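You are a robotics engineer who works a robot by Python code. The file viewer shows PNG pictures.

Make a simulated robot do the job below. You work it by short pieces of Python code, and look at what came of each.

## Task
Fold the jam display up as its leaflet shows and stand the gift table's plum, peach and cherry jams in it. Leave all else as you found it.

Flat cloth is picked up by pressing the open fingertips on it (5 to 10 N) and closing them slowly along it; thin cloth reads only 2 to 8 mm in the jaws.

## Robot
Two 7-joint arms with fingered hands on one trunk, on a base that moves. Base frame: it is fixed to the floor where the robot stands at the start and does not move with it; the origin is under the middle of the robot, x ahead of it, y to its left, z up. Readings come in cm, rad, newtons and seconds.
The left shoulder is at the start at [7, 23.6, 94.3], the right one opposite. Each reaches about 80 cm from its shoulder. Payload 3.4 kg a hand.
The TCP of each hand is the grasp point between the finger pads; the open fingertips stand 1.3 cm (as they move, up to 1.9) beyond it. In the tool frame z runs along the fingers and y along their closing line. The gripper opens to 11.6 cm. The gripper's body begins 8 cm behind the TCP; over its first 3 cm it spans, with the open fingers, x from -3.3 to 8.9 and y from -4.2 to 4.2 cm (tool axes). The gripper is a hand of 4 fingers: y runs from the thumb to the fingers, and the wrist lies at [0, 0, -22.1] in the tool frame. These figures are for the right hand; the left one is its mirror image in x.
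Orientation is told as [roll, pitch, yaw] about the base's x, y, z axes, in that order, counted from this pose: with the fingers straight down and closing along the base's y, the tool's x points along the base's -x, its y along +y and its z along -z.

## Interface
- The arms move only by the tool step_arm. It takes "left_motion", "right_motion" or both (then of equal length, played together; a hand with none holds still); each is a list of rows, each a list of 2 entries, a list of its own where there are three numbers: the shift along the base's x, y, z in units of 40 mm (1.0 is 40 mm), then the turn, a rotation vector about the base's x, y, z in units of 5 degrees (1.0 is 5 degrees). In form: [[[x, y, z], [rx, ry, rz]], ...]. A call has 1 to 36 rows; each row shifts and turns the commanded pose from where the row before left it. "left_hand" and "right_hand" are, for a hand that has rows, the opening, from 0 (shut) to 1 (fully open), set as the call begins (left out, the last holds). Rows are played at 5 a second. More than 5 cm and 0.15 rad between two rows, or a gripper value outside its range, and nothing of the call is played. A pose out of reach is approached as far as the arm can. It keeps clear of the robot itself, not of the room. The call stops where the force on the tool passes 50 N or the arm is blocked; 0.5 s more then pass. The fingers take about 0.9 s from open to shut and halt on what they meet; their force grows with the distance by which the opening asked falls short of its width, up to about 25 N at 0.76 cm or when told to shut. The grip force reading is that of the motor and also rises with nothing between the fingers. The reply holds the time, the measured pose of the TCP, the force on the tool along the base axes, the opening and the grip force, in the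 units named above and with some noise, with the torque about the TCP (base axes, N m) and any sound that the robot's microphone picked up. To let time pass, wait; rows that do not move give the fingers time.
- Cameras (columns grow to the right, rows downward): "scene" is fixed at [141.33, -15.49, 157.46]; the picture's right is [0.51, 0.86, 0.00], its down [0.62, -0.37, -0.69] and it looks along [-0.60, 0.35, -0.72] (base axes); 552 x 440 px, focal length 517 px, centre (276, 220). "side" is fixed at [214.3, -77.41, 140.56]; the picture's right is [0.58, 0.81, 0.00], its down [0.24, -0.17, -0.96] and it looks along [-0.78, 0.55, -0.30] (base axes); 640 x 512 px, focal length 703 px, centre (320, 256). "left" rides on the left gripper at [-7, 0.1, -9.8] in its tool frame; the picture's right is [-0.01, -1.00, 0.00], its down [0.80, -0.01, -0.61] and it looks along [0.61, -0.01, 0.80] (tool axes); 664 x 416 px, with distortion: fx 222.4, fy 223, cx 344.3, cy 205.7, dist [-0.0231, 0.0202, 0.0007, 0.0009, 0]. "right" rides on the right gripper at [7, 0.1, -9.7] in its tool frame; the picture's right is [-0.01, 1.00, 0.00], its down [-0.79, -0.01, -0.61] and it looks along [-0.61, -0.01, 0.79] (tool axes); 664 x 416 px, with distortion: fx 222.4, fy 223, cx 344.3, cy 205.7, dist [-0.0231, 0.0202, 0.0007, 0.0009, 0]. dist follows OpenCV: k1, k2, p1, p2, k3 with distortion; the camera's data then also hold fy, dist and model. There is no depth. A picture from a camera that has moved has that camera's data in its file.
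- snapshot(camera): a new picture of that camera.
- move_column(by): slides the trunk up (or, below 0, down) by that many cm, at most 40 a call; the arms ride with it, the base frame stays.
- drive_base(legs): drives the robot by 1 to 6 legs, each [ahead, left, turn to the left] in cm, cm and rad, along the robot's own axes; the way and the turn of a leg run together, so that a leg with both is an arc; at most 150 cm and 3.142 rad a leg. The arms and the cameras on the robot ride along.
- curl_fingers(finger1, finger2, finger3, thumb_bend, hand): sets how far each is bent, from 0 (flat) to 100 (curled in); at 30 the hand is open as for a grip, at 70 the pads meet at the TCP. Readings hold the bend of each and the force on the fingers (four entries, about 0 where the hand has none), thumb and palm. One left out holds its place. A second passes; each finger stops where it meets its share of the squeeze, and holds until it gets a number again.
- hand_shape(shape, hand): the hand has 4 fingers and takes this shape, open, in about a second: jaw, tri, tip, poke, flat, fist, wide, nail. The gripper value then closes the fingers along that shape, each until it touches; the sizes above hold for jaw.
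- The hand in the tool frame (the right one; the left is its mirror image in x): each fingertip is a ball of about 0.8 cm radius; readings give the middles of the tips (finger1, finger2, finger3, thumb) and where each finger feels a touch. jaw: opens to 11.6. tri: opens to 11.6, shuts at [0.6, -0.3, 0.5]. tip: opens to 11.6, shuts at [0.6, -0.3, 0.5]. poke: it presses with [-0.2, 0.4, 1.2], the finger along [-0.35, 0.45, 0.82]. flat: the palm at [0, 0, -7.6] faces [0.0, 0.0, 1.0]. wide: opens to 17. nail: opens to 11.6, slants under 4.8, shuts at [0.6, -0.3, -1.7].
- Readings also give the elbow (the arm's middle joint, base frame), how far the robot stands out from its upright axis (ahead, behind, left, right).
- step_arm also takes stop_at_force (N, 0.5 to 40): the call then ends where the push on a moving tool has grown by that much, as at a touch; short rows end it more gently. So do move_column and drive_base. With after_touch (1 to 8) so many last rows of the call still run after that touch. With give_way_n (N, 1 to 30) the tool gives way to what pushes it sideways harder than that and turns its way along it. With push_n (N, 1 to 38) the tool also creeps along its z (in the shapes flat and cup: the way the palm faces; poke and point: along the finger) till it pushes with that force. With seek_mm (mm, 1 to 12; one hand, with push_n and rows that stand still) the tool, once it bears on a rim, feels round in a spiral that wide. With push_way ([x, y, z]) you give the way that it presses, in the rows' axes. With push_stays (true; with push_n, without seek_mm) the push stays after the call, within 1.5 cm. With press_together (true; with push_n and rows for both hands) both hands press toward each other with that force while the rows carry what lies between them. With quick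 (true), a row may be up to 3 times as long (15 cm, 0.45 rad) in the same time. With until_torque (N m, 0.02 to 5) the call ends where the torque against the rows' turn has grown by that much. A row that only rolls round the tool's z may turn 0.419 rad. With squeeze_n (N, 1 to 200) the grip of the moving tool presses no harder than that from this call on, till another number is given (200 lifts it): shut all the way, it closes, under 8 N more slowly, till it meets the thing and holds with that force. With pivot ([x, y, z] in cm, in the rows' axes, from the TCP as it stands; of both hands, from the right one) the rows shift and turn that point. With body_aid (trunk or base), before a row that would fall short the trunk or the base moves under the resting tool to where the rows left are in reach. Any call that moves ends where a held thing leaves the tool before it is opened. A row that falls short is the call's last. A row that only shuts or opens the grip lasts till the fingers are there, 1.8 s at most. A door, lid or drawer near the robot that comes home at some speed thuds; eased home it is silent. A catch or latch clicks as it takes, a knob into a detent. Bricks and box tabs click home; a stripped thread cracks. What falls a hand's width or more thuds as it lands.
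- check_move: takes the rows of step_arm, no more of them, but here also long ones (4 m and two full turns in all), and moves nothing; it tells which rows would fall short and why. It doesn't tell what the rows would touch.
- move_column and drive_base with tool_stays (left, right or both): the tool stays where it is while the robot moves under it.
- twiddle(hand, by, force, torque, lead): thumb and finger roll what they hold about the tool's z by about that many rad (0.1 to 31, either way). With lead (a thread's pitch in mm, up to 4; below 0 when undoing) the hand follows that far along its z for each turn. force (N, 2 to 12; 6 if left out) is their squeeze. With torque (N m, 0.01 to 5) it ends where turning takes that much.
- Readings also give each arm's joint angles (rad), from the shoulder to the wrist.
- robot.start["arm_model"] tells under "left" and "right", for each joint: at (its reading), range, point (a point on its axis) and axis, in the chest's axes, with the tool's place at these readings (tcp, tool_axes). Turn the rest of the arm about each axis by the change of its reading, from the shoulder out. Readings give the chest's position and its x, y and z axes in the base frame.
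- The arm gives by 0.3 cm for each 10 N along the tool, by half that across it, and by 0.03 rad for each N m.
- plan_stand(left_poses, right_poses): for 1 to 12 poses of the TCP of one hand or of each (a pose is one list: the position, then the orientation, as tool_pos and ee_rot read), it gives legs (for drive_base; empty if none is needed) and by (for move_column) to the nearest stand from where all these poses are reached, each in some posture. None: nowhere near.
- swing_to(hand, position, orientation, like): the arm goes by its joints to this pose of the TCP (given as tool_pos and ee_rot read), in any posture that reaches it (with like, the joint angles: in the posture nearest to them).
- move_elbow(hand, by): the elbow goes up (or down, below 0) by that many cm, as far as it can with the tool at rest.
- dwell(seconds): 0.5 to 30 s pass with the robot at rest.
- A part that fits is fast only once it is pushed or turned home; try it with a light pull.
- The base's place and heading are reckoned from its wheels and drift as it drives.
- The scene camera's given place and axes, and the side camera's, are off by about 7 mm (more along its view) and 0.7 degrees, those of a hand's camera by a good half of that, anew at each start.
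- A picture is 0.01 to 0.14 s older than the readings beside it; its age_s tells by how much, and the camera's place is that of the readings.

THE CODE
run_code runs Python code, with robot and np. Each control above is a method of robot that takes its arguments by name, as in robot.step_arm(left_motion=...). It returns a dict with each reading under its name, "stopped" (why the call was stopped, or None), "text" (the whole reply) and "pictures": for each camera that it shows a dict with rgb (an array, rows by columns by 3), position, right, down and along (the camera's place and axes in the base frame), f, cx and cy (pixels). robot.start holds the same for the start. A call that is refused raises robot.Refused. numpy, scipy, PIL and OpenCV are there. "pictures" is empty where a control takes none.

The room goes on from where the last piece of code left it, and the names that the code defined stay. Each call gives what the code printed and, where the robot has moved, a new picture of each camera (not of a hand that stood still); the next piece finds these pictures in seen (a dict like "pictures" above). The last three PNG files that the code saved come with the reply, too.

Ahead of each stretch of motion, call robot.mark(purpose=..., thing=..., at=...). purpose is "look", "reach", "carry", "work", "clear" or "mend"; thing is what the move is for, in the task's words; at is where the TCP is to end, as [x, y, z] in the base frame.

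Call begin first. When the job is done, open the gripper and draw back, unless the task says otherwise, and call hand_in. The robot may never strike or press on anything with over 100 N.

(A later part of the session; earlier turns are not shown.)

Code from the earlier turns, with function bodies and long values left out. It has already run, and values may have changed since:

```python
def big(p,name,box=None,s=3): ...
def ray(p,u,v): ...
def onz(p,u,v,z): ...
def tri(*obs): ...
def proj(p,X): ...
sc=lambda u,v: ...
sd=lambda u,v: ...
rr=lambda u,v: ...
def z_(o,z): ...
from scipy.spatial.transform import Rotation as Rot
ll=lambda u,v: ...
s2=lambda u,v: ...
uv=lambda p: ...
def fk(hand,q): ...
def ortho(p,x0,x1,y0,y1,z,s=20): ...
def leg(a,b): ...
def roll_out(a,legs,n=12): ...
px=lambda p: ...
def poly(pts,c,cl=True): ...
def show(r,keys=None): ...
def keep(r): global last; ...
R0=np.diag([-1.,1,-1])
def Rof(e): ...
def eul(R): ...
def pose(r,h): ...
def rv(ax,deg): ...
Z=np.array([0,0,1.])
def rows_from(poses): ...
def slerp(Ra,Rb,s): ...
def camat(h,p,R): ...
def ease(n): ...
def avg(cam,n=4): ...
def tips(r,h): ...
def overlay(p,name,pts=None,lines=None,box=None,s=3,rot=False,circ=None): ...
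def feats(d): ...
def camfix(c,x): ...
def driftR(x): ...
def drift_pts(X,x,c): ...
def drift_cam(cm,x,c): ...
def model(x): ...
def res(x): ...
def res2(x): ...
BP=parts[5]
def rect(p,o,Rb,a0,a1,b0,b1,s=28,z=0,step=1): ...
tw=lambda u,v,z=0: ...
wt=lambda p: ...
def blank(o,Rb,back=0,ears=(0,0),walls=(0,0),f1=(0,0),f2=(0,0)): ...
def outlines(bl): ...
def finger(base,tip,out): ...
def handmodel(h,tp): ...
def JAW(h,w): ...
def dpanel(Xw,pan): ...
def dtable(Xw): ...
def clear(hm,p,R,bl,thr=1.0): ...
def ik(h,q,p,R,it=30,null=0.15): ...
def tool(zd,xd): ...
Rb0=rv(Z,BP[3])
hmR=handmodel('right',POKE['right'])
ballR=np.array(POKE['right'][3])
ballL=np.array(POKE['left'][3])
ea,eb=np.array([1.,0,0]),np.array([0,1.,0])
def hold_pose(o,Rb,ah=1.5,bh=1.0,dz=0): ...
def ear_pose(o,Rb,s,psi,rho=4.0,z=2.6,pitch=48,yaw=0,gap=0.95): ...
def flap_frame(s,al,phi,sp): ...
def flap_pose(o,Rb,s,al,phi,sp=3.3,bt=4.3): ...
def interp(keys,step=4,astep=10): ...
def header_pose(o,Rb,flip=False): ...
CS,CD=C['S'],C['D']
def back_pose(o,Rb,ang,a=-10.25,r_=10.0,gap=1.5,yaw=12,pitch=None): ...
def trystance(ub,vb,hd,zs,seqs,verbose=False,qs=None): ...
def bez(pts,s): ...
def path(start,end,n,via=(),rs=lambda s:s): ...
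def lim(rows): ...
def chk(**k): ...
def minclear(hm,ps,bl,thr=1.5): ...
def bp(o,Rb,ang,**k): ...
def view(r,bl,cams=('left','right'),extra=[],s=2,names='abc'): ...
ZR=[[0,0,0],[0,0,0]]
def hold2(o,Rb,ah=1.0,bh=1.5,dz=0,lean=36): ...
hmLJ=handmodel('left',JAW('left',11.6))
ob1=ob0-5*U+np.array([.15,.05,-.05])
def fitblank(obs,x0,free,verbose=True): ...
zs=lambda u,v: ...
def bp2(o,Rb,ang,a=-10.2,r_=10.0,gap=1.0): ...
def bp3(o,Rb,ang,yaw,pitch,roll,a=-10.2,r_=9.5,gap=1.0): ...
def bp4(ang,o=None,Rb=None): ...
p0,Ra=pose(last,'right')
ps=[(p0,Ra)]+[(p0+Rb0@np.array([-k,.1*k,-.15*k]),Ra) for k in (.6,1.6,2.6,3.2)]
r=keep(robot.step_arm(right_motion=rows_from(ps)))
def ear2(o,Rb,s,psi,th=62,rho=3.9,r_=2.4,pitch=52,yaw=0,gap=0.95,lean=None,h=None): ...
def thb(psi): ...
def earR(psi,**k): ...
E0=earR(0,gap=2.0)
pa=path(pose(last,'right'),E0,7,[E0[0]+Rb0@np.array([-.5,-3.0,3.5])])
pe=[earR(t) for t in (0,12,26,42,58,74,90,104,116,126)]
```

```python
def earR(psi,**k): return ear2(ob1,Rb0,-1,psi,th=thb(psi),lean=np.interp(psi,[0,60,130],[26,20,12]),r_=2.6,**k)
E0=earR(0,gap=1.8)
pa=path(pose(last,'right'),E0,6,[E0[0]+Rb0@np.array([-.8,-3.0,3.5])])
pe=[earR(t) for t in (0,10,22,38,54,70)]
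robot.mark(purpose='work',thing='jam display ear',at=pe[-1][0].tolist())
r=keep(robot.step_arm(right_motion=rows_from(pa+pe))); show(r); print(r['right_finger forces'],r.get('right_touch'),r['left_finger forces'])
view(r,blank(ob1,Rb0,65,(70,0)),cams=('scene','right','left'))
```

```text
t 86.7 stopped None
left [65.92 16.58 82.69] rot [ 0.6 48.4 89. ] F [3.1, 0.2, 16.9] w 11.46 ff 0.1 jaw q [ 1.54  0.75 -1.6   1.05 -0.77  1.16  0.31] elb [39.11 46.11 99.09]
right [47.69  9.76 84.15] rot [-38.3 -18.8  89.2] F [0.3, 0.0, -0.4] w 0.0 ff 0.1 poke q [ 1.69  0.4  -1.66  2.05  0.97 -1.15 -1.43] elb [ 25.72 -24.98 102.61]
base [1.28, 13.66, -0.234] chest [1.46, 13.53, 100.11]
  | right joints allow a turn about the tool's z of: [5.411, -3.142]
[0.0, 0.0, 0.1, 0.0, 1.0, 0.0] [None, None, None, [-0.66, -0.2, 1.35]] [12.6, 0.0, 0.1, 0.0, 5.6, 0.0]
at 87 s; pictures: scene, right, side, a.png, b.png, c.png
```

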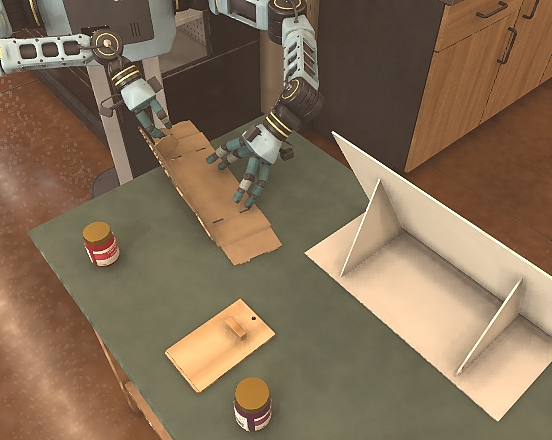

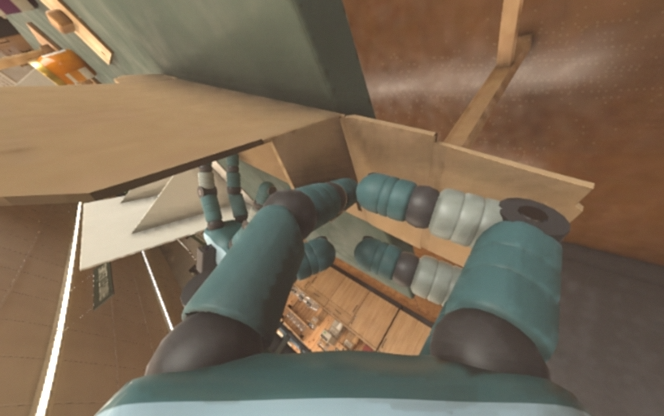

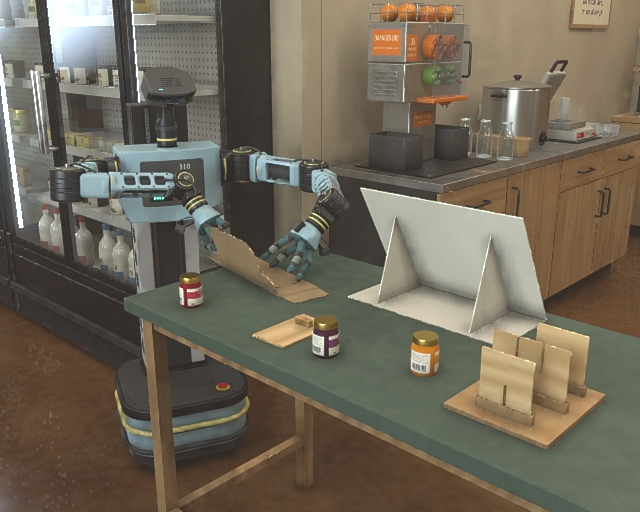

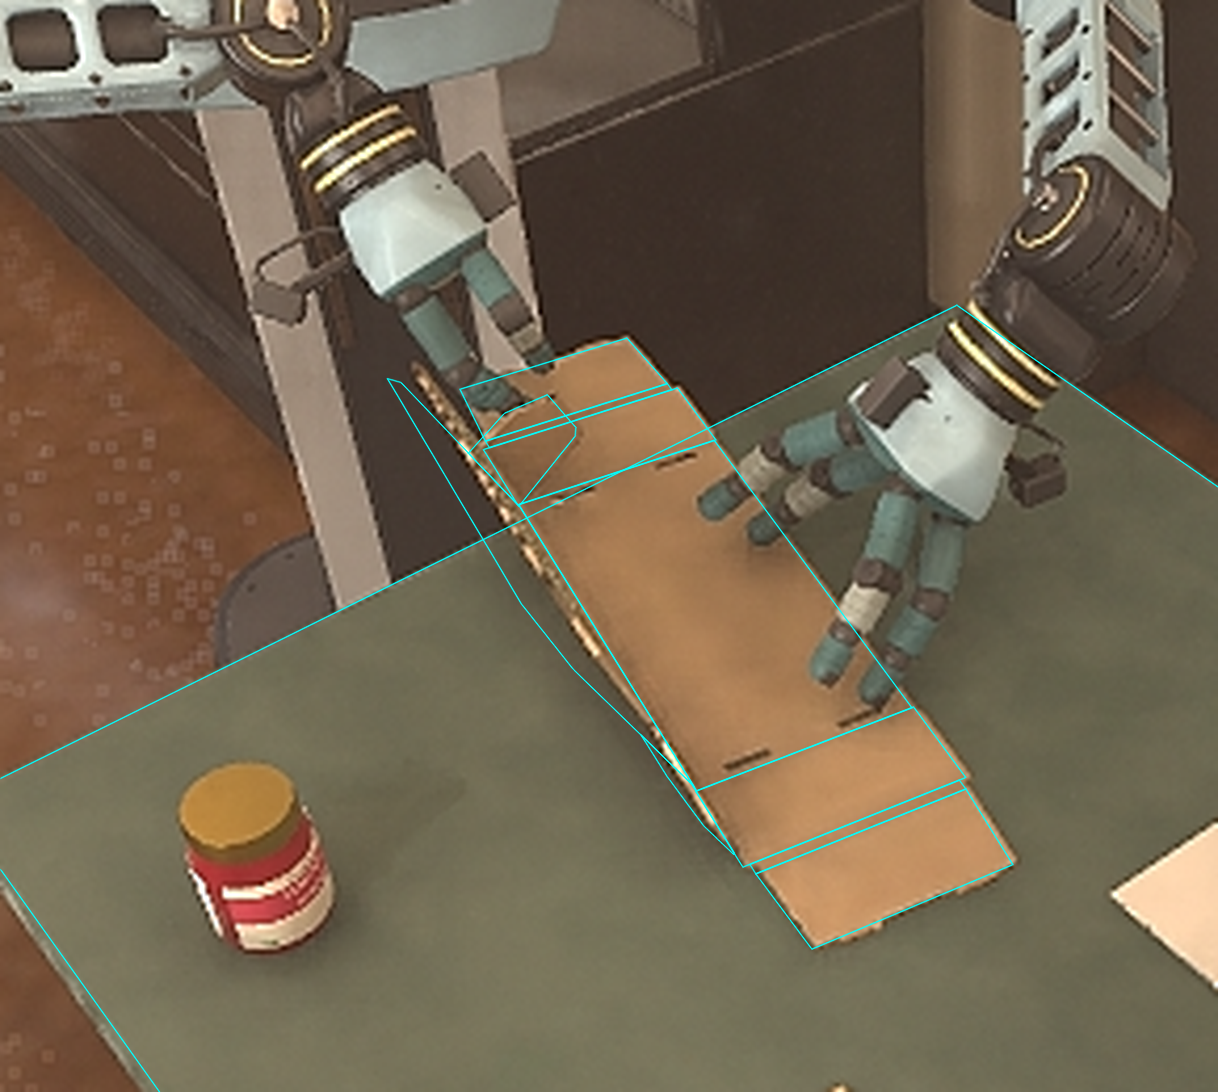

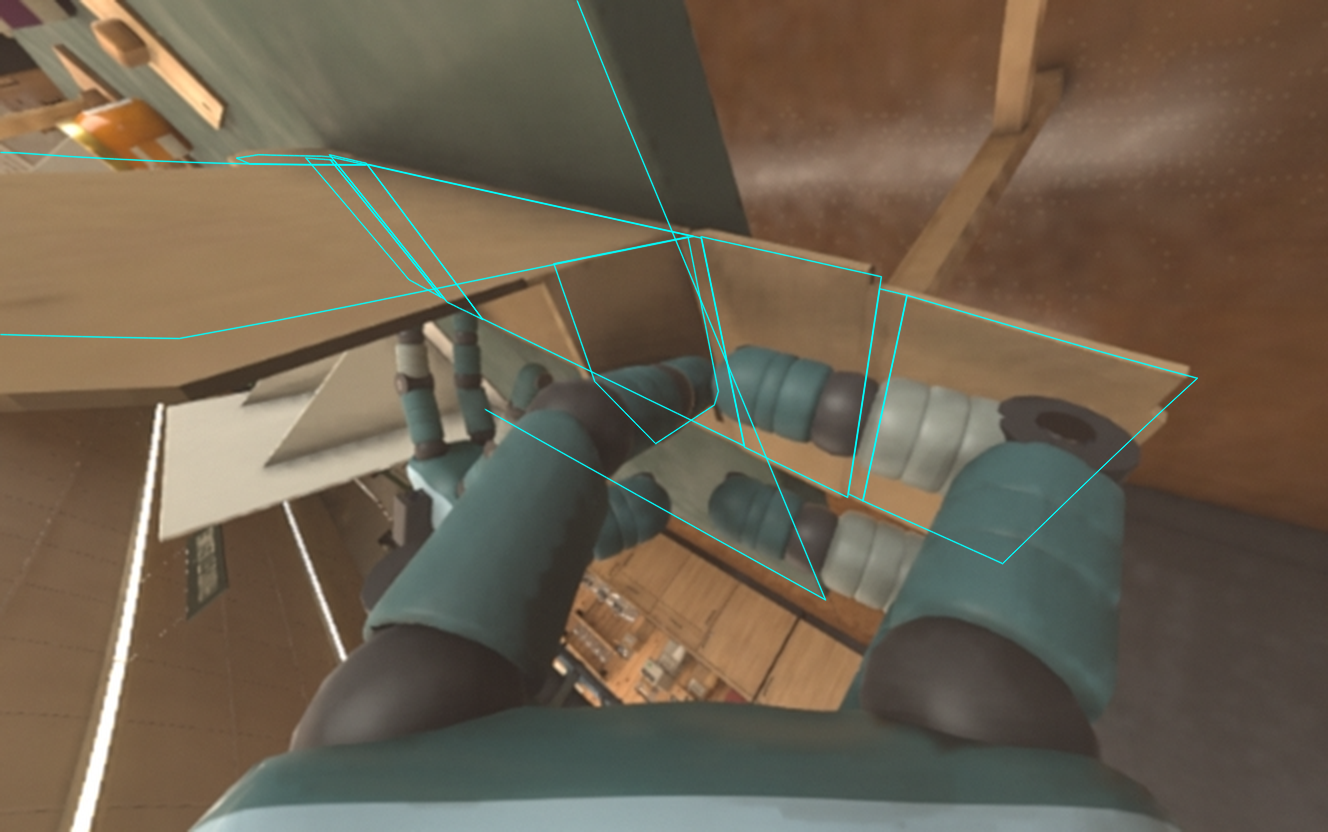

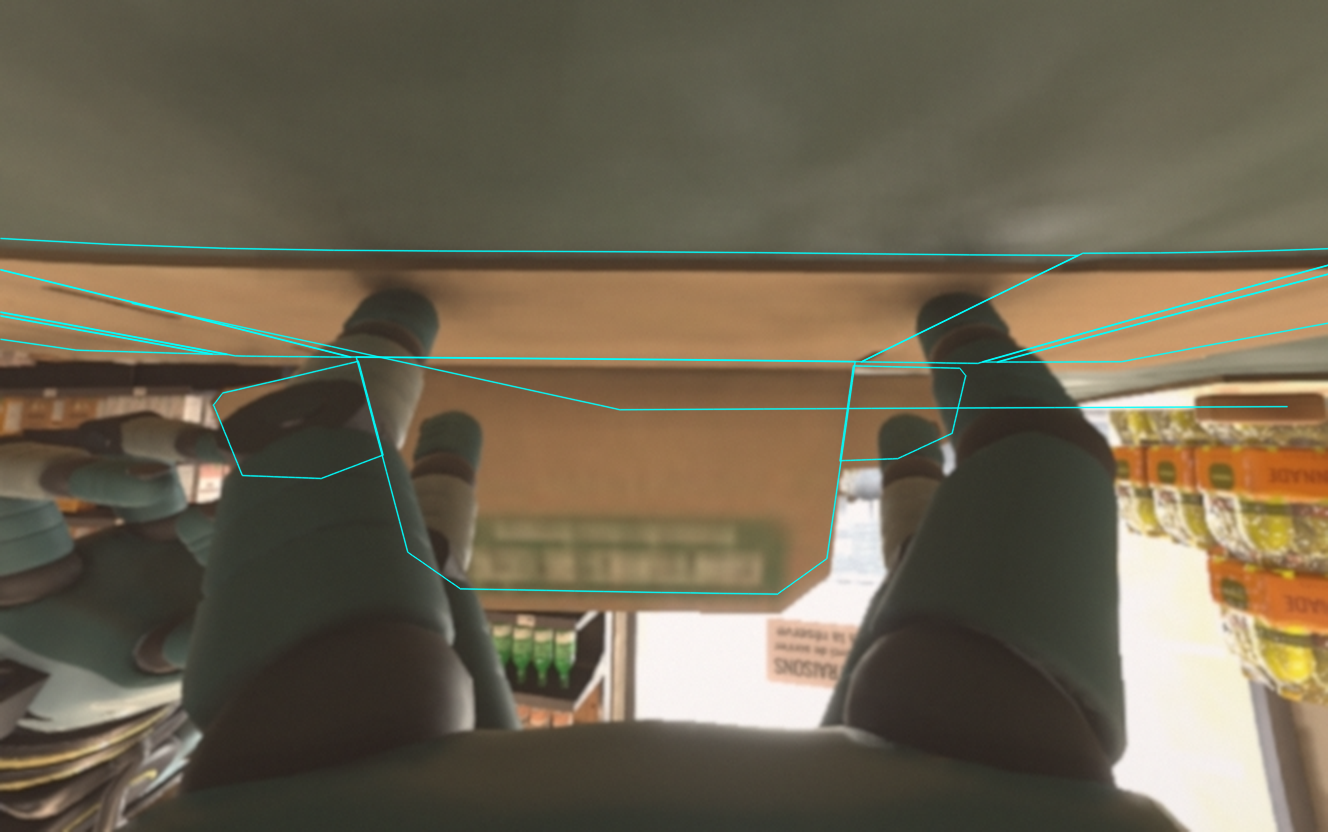

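```python
def thb(psi): return np.interp(psi,[0,20,50,70,90,130],[61,72,70,68,66,62])
pe=[pose(last,'right')]+[earR(t) for t in (80,93,106,117,125,130)]
r=keep(robot.step_arm(right_motion=rows_from(pe)+[ZR]*2)); show(r); print(r['right_finger forces'],r.get('right_touch'),r['left_finger forces'])
view(r,blank(ob1,Rb0,62,(130,0)),cams=('scene','right'))
```

```text
t 88.8 stopped None
left [65.89 16.6  82.7 ] rot [ 0.6 48.4 89.1] F [1.3, -0.2, 17.8] w 11.61 ff 0.0 jaw q [ 1.54  0.76 -1.6   1.05 -0.77  1.16  0.31] elb [39.11 46.11 99.09]
right [51.79  9.84 84.54] rot [-37.9 -11.9  89.2] F [-1.0, 0.3, 1.1] w 0.0 ff 0.0 poke q [ 1.74  0.28 -1.68  1.84  1.07 -1.17 -1.58] elb [ 27.79 -22.14 104.5 ]
base [1.28, 13.66, -0.234] chest [1.44, 13.57, 100.08]
  | right joints allow a turn about the tool's z of: [5.411, -1.571]
[0.1, 0.1, 0.0, 0.0, 0.9, 0.0] [None, None, None, [1.35, -1.35, -0.51]] [11.8, 0.0, 0.2, 0.1, 6.3, 0.0]
at 89 s; pictures: scene, right, side, a.png, b.png
```

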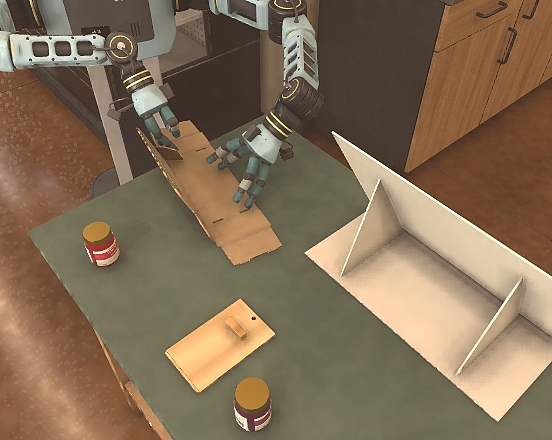

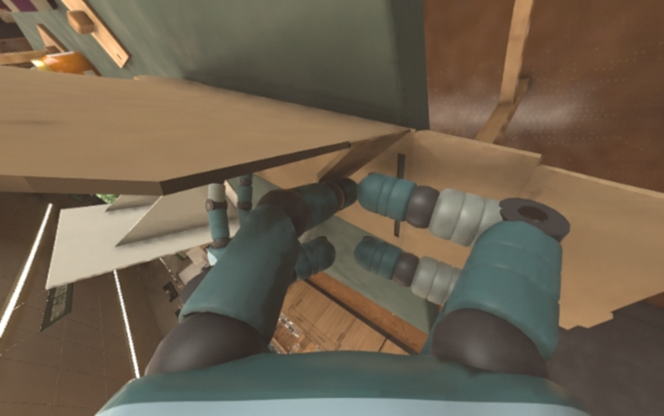

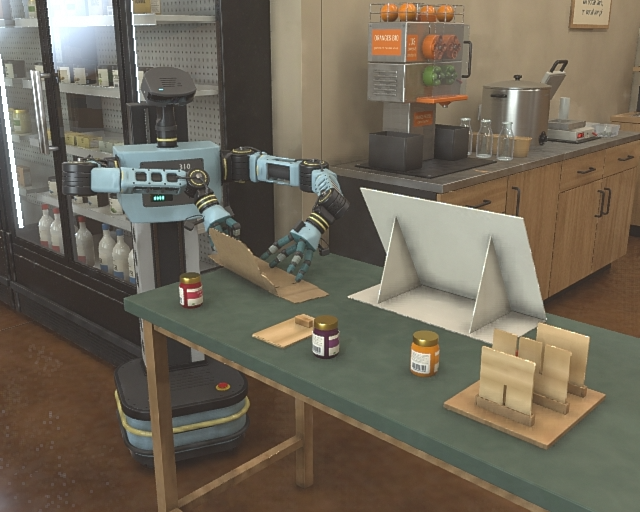

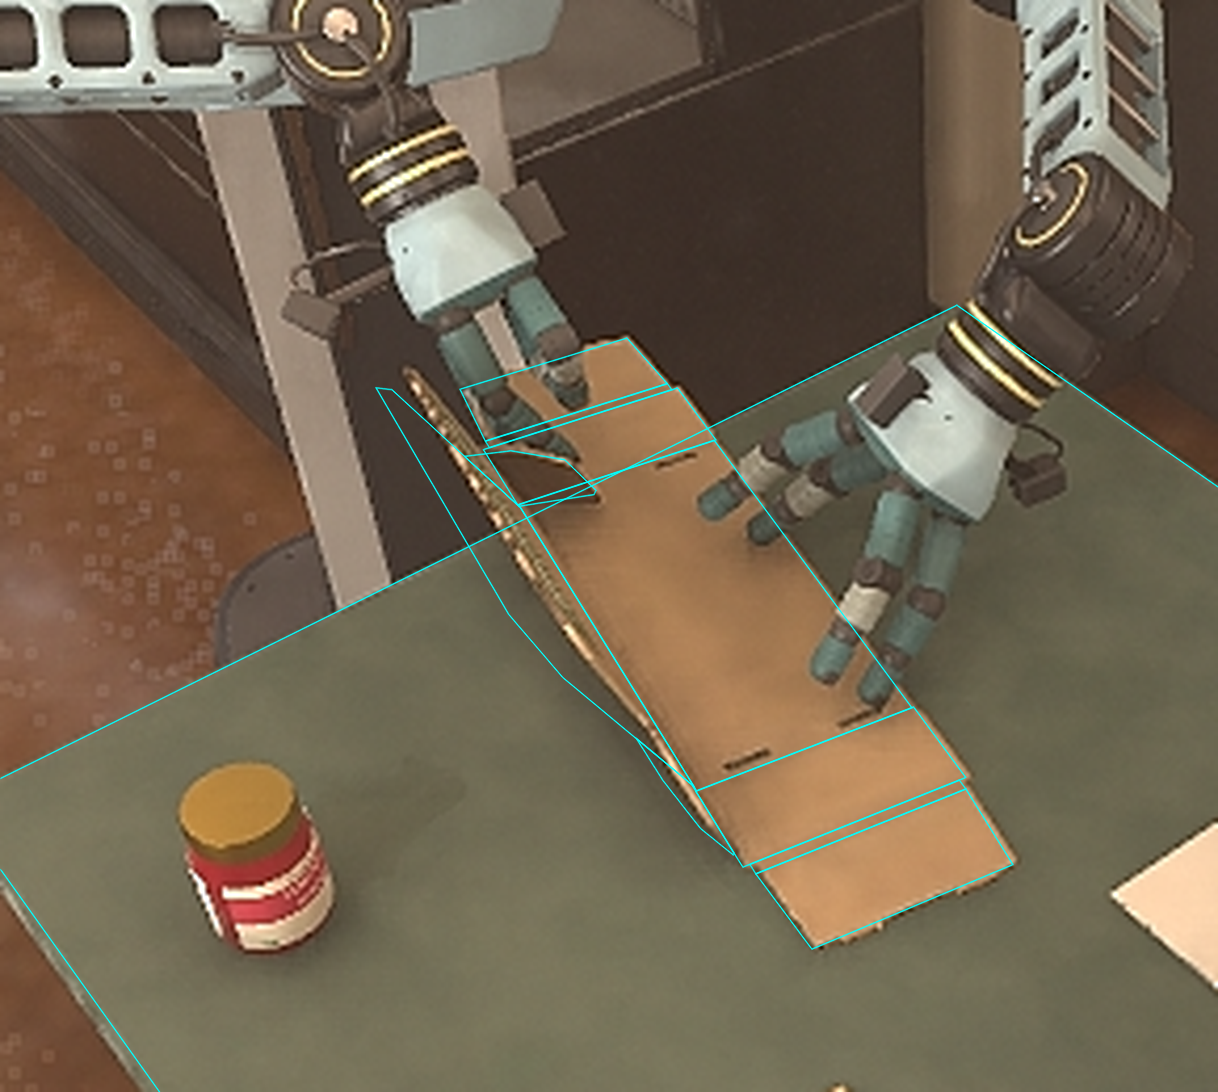

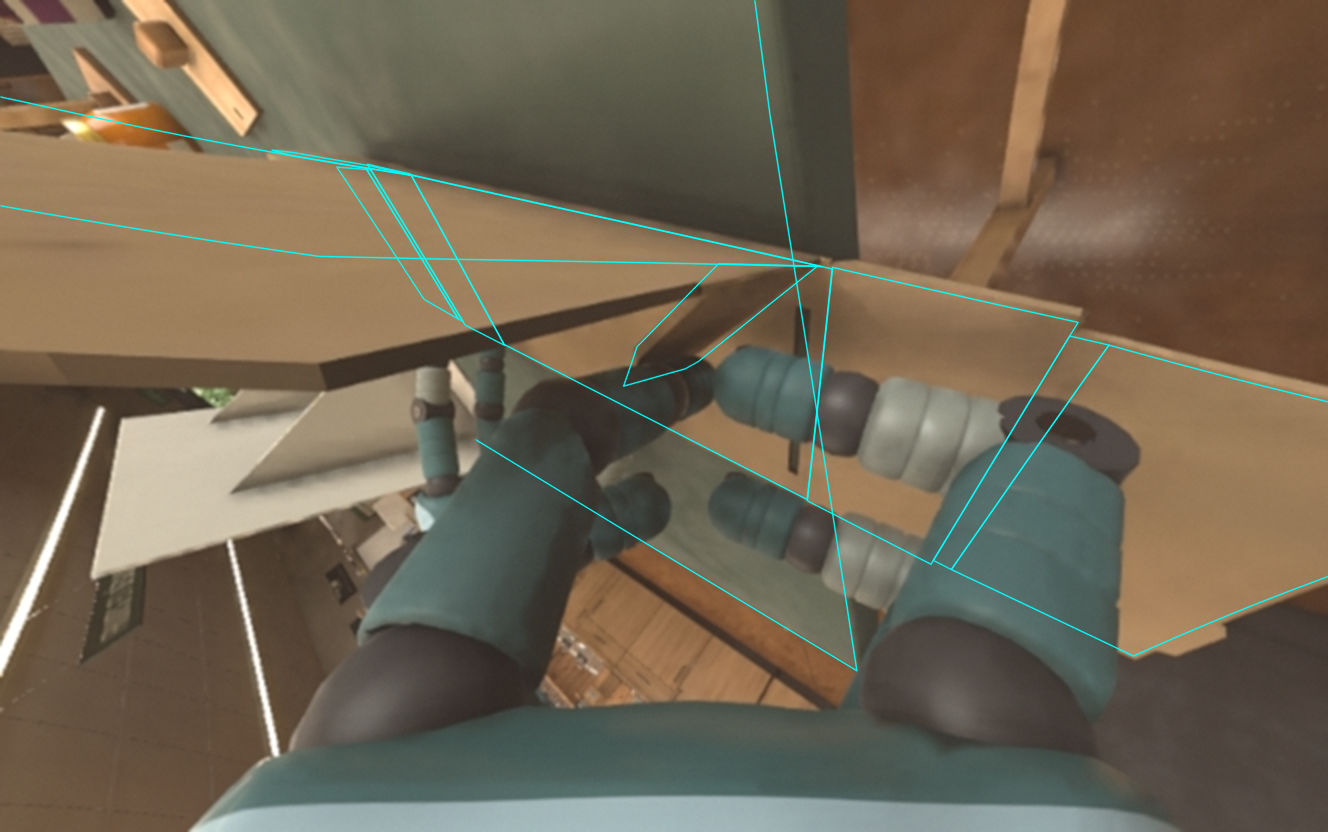

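```python
Rb2=rv(Z,100.8); ob2=tw(1.6,34,80.1)
PARK=(tw(-12,17,95),rv(Z,10.8)@tool([.6,.1,-.8],[0,-1,0]))
e40=earR(50,gap=1.6)
pr=[pose(last,'right')]+[earR(t) for t in (122,105,86,66)]+[e40]
pr+=path(e40,PARK,8,[e40[0]+Rb0@np.array([-4,-2,3])])[1:]
print(lim(rows_from(pr)),minclear(hmR,pr[5:],blank(ob1,Rb0,60,(57,0)),1.0))
H4=hold2(ob1,Rb0,ah=0,bh=-.8,lean=24)
def turnpose(s,lean=24):
    o=ob1+(ob2-ob1)*s**1.3; Rb=rv(Z,BP[3]+(100.8-BP[3])*s); return hold2(o,Rb,ah=0,bh=-.8,lean=lean),o,Rb
print(clear(hmLJ,*H4,blank(ob1,Rb0,60,(57,0)),1.5))
chk(right_motion=rows_from(pr))
chk(left_motion=rows_from([pose(last,'left'),H4]+[turnpose(s)[0] for s in np.linspace(.1,1,10)]))
for s in np.linspace(0,1,6):
    (p,R),o,Rb=turnpose(s); print(s,wt(p+np.array([[-1.9,6.6,.5],[-1.9,-6.6,.5]])@R.T)[:,:2].ravel(),clear(hmR,*PARK,blank(o,Rb,60,(57,0)),5))
```

```text
(np.float64(3.92), np.float64(3.47)) {'th:ear0': (0.9, 0)}
{'f1:base': 0.0, 'f1:table': 0.15, 'th:base': 0.0, 'th:table': 0.15}
every row is in reach
right fingertips at the last pose, as now bent (base frame): [[40.6, -11.3, 95.8], [39.7, -7.7, 96.1], [41.6, -7.3, 97.6], [42.6, -8.8, 94.5]]
left hand would fall short: row 11 (row 11: the arm would meet the other arm; short by 1.4 cm and 0.209 rad; the last pose is in reach with the trunk moved by -5.0 cm; with body_aid the robot looks for a place from which the rows are in reach)
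left fingertips at the last pose, as now bent (base frame): [[54.3, 4.1, 80.2], [57.8, 4.7, 81.7], [55.3, 17.7, 81.8], [51.9, 17.0, 80.2]]
0.0 [ 4.97 35.52 17.9  32.85] {}
0.2 [ 3.96 33.07 17.01 35.05] {}
0.4 [ 3.18 30.78 14.72 37.18] {}
0.6000000000000001 [ 2.76 28.94 11.36 38.96] {}
0.8 [ 2.57 27.78  7.16 40.16] {}
1.0 [ 2.4 27.4  2.4 40.6] {}
at 89 s; pictures: scene, side
```

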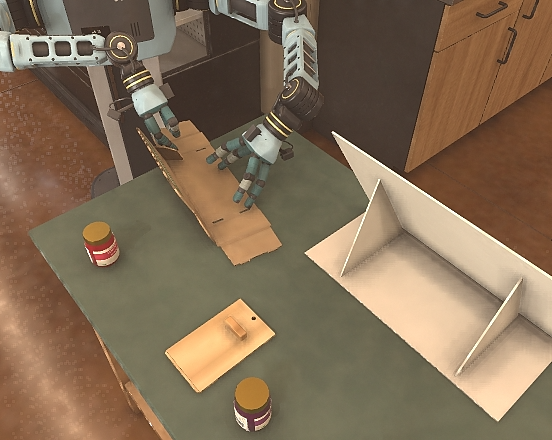

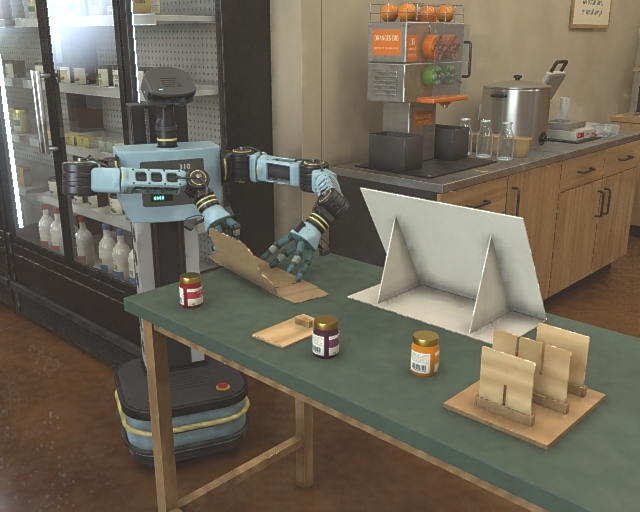

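```python
PARK=(tw(-11,15,97),rv(Z,-13.4)@rv(eb,-24)@R0)
pr=[pose(last,'right')]+[earR(t) for t in (122,105,86,66)]+[e40]
pr+=path(e40,PARK,14,[e40[0]+Rb0@np.array([-4,-2,4])],rs=lambda s:s**1.3)[1:]
H4=hold2(ob1,Rb0,ah=0,bh=-.8,lean=24,dz=1.0)
pl0,Rl0=pose(last,'left'); cmd0=(pl0-0.8*Z,Rl0)
pl=[cmd0]*10+path(cmd0,H4,10,[pl0+3.0*Z,H4[0]+1.5*Z])[1:]
print(len(pl),len(pr),lim(rows_from(pr)),lim(rows_from(pl)),minclear(hmR,pr[5:],blank(ob1,Rb0,60,(57,0)),1.0))
robot.mark(purpose='reach',thing='jam display',at=H4[0].tolist())
r=keep(robot.step_arm(left_motion=rows_from(pl),right_motion=rows_from(pr))); show(r); print(H4[0],(tips(r,'left')-ob1)@Rb0)
view(r,blank(ob1,Rb0,60,(57,0)),cams=('scene','left'))
```

```text
20 20 (np.float64(2.5), np.float64(9.13)) (np.float64(1.26), np.float64(3.02)) {'th:ear0': (0.9, 0)}
Traceback (most recent call last):
  File "code49", line 10, in <module>
    r=keep(robot.step_arm(left_motion=rows_from(pl),right_motion=rows_from(pr))); show(r); print(H4[0],(tips(r,'left')-ob1)@Rb0)
           ~~~~~~~~~~~~~~^^^^^^^^^^^^^^^^^^^^^^^^^^^^^^^^^^^^^^^^^^^^^^^^^^^^^^
Refused: row 13 steps farther than a row can; nothing moved
at 89 s; pictures: scene, side
```

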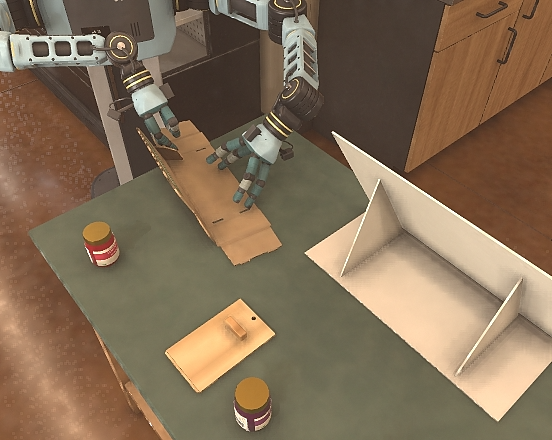

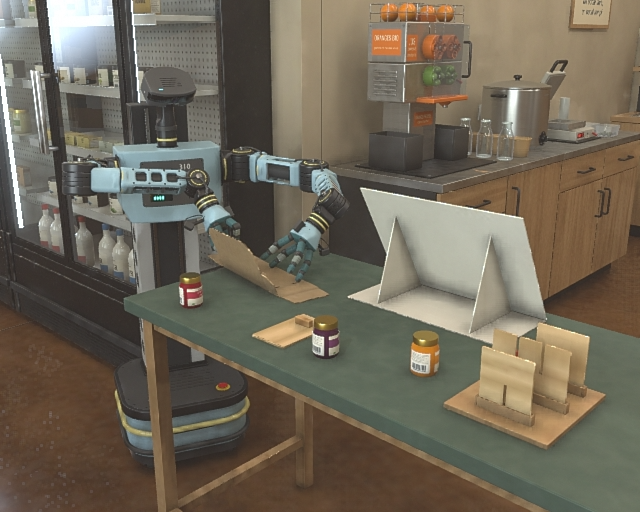

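```python
pr=[pose(last,'right')]+[earR(t) for t in (122,105,86,66)]+[e40]
pr+=path(e40,PARK,16,[e40[0]+Rb0@np.array([-4,-2,4])],rs=lambda s:s**1.3)[1:]
pl=[cmd0]*12+path(cmd0,H4,10,[pl0+3.0*Z,H4[0]+1.5*Z])[1:]
print(len(pl),len(pr),lim(rows_from(pr)),lim(rows_from(pl)))
r=keep(robot.step_arm(left_motion=rows_from(pl),right_motion=rows_from(pr))); show(r); print(H4[0],(tips(r,'left')-ob1)@Rb0)
view(r,blank(ob1,Rb0,60,(57,0)),cams=('scene','left'))
```

```text
22 22 (np.float64(2.2), np.float64(7.98)) (np.float64(1.26), np.float64(3.02))
t 93.6 stopped None
left [62.1  10.71 83.08] rot [-0.6 24.  88.6] F [0.8, 0.2, -0.3] w 11.62 ff 0.0 jaw q [ 1.77  0.56 -1.8   1.23 -1.09  1.2   0.79] elb [ 40.01  41.15 104.66]
right [ 43.75 -10.59  96.87] rot [ -0.1 -23.9 -13.3] F [0.1, 0.0, 0.1] w 0.0 ff 0.1 poke q [ 1.83  0.76 -1.3   1.99  1.52 -1.76 -0.37] elb [ 18.64 -32.33 106.63]
base [1.28, 13.66, -0.234] chest [1.58, 13.61, 100.35]
  | left joints allow a turn about the tool's z of: [3.84, -2.443]
  | right joints allow a turn about the tool's z of: [3.316, -2.618]
[61.94 11.   83.18] [[-6.3  -1.07  1.71]
 [-6.46 -4.58  3.33]
 [ 6.74 -4.56  3.39]
 [ 6.88 -1.26  1.86]]
at 94 s; pictures: scene, right, left, side, a.png, b.png
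```

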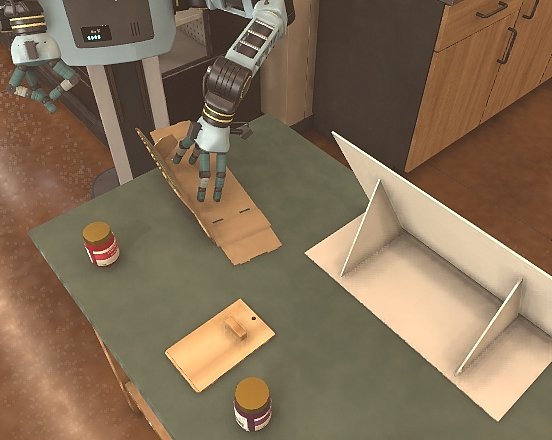

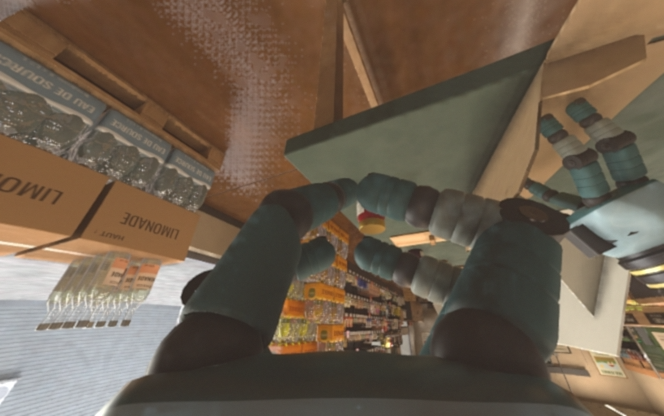

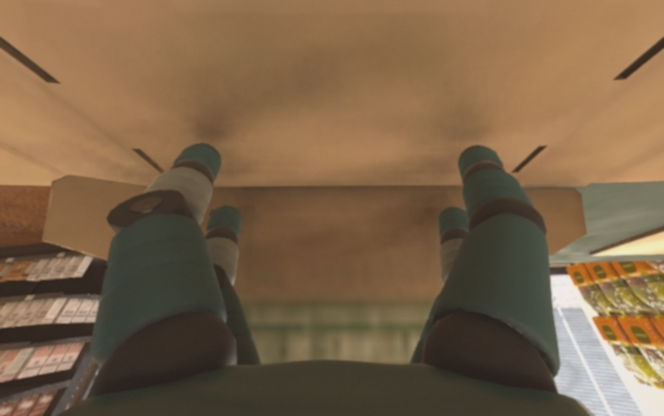

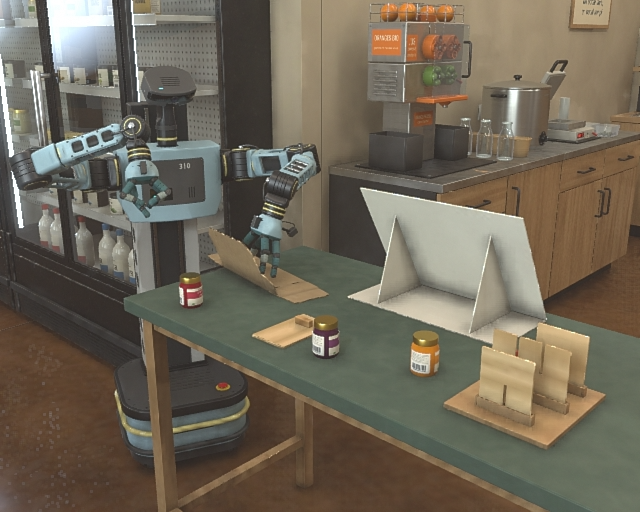

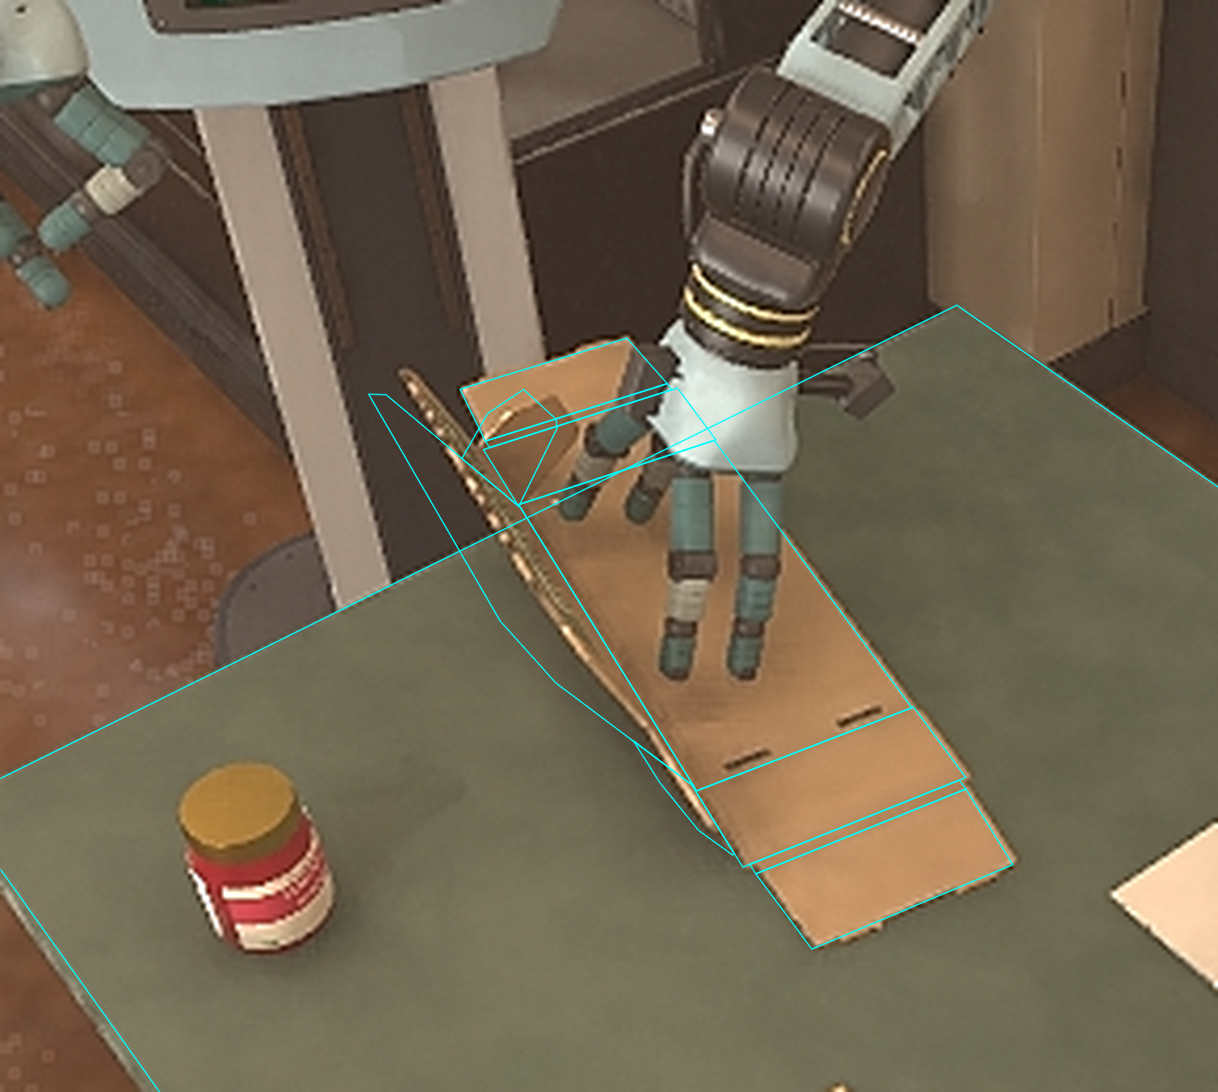

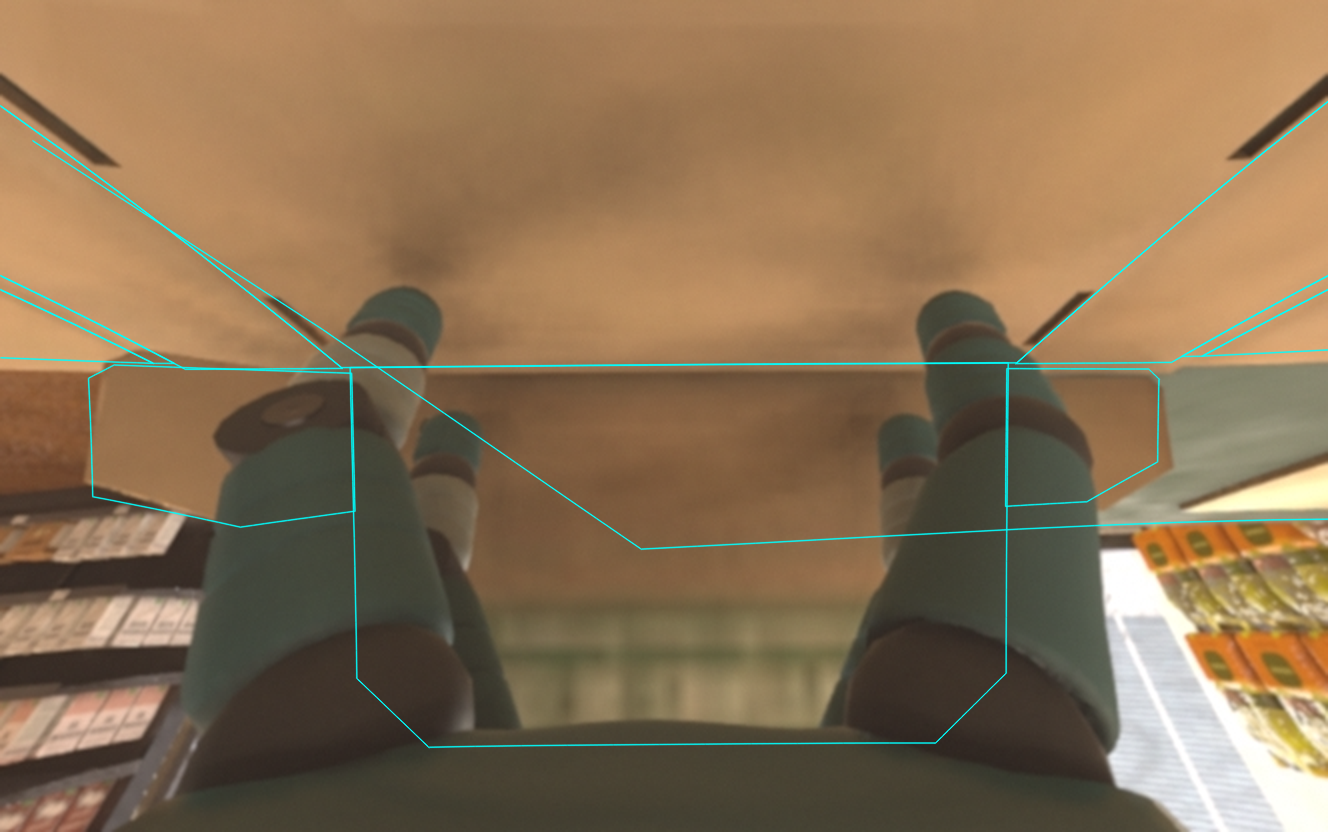

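```python
p0,Ra=pose(last,'left'); Hc=hold2(ob1,Rb0,ah=0,bh=-.8,lean=24,dz=0.12)
rows=rows_from(path((p0,Ra),Hc,3))
tp=[turnpose(s)[0] for s in ease(20)]
print(lim(rows_from(tp))); chk(left_motion=rows+rows_from(tp))
robot.mark(purpose='work',thing='jam display',at=tp[-1][0].tolist())
r=keep(robot.step_arm(left_motion=rows))
r=keep(robot.step_arm(left_motion=[ZR]*3+rows_from(tp[:11]),push_n=9,push_way=[0,0,-1],push_stays=True)); show(r); print(r['left_finger forces'],r['left_torque'])
_,o_,Rb_=turnpose(ease(20)[10])
view(r,blank(o_,Rb_,68,(66,0)),cams=('scene',))
```

```text
(np.float64(0.59), np.float64(6.34))
every row is in reach
left fingertips at the last pose, as now bent (base frame): [[54.2, 4.5, 81.1], [57.6, 5.0, 82.7], [55.1, 18.0, 82.7], [51.8, 17.4, 81.2]]
t 97.9 stopped None
left [59.68 10.87 82.1 ] rot [  0.2  23.8 139.6] F [0.5, 3.4, 11.2] w 11.43 ff 0.1 jaw q [ 1.98  0.61 -2.04  1.66 -1.47  0.97  2.12] elb [ 38.69  43.01 108.87]
right [ 43.71 -10.59  96.9 ] rot [  0.1 -24.  -13.6] F [0.8, -0.9, -0.1] w 0.0 ff 0.1 poke q [ 1.83  0.76 -1.3   1.98  1.52 -1.76 -0.37] elb [ 18.8  -32.23 106.75]
base [1.28, 13.66, -0.234] chest [1.47, 13.75, 100.31]
  | left joints allow a turn about the tool's z of: [5.061, -0.873]
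[7.0, 0.8, 0.1, 0.1, 3.5, 0.0] [-0.06, 0.27, -0.3]
at 98 s; pictures: scene, left, side, a.png
```

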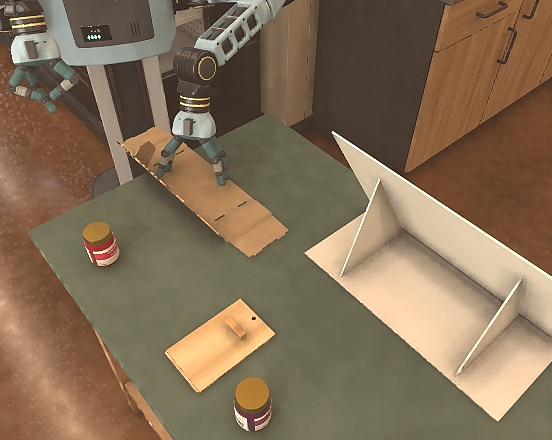

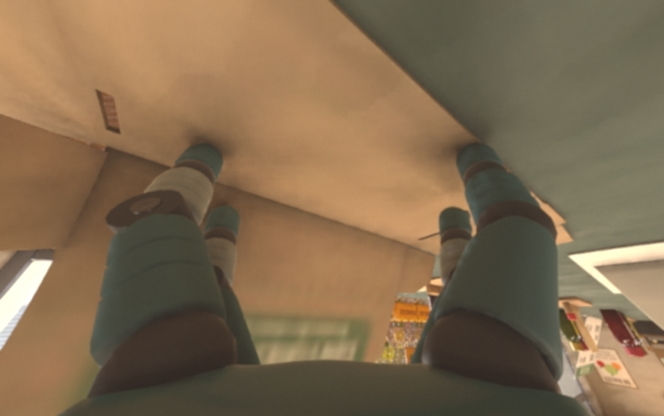

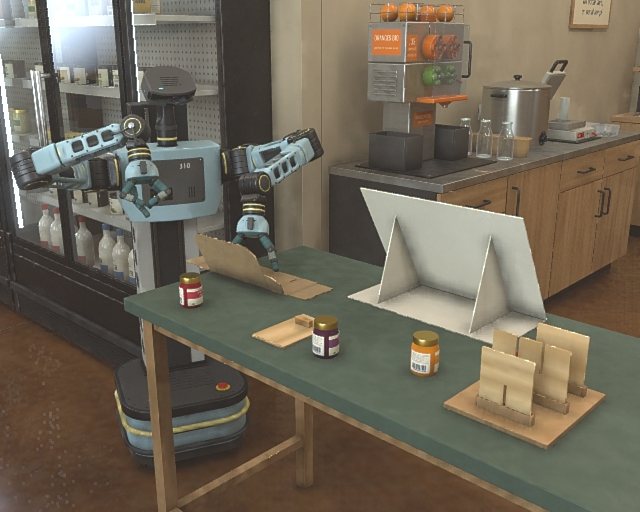

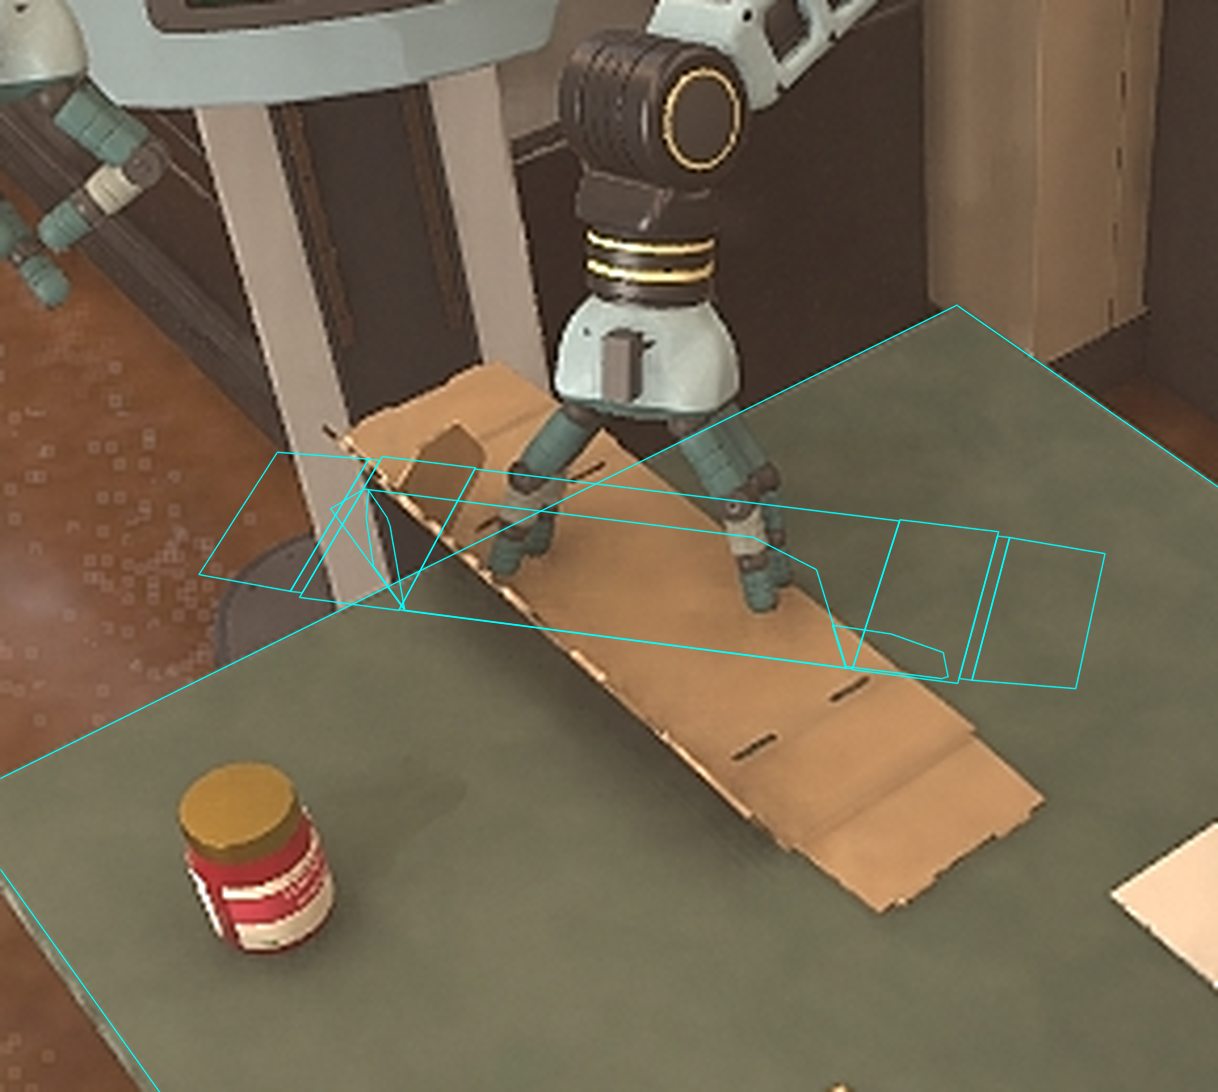

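```python
st={'x':59.5,'y':13,'z':80.1,'yaw':15,'back':68,'ear0':66}
st,bl=fitblank([(CS,'flap1',1,zs(880,912)),(CS,'flap1',2,zs(1045,799)),(CS,'wall1',2,zs(975,728)),(CS,'flap0',2,zs(497,362)),(CS,'base',(11.2,-3),zs(754,747)),(CS,'base',(11.2,3),zs(850,688)),(CS,'back',2,zs(325,427))],st,['x','y','yaw','back'])
def earL(psi,o,Rb,**k): return ear2(o,Rb,1,psi,th=np.interp(psi,[0,20,50,90,130],[69,78,75,72,68]),lean=np.interp(psi,[0,60,130],[20,16,10]),r_=2.6,**k)
cA=np.array([*last['robot x, y, heading'][:2],0]); RA_=rv(Z,np.degrees(last['robot x, y, heading'][2]))
cB=tw(-36.5,34); RB_=rv(Z,10.8)
toA=lambda ps:(cA+RA_@RB_.T@(ps[0]-cB),RA_@RB_.T@ps[1])
e=earL(0,ob2,Rb2); LP=toA((tw(8,58,97),e[1]))
p0,Ra=pose(last,'left'); c0=(p0-0.45*Z,Ra)
pl=path(c0,LP,26,[p0+np.array([0,1,11]),p0+np.array([-2,6,18])],rs=lambda s:np.clip((s-.12)/.88,0,1)**1.2)
print(wt(LP[0]),lim(rows_from(pl)),minclear(hmLJ,pl[1:],bl,1.0)); chk(left_motion=rows_from(pl))
print(np.degrees(Rot.from_matrix(LP[1]@Ra.T).as_rotvec()))
```

```text
{'x': 61.09, 'y': 11.44, 'z': 80.1, 'yaw': 12.62, 'back': 64.69, 'ear0': 66.0} res [ 0.2  0.2  0.2  0.1 -0.2 -0.4  0.  -0.3  0.1  0.3  0.1  0.2 -0.5 -0.5]
[ 2.46 50.31 97.  ] (np.float64(1.23), np.float64(8.03)) {'f1:base': (0.17, 0), 'f1:table': (0.37, 0), 'f2:back': (0.26, 0), 'th:base': (0.14, 0), 'th:table': (0.34, 0)}
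every row is in reach
left fingertips at the last pose, as now bent (base frame): [[51.4, 31.3, 92.3], [47.9, 32.3, 93.5], [48.4, 21.4, 101.2], [52.0, 20.8, 99.9]]
[ -16.26  -42.5  -132.8 ]
at 98 s; pictures: scene, side
```

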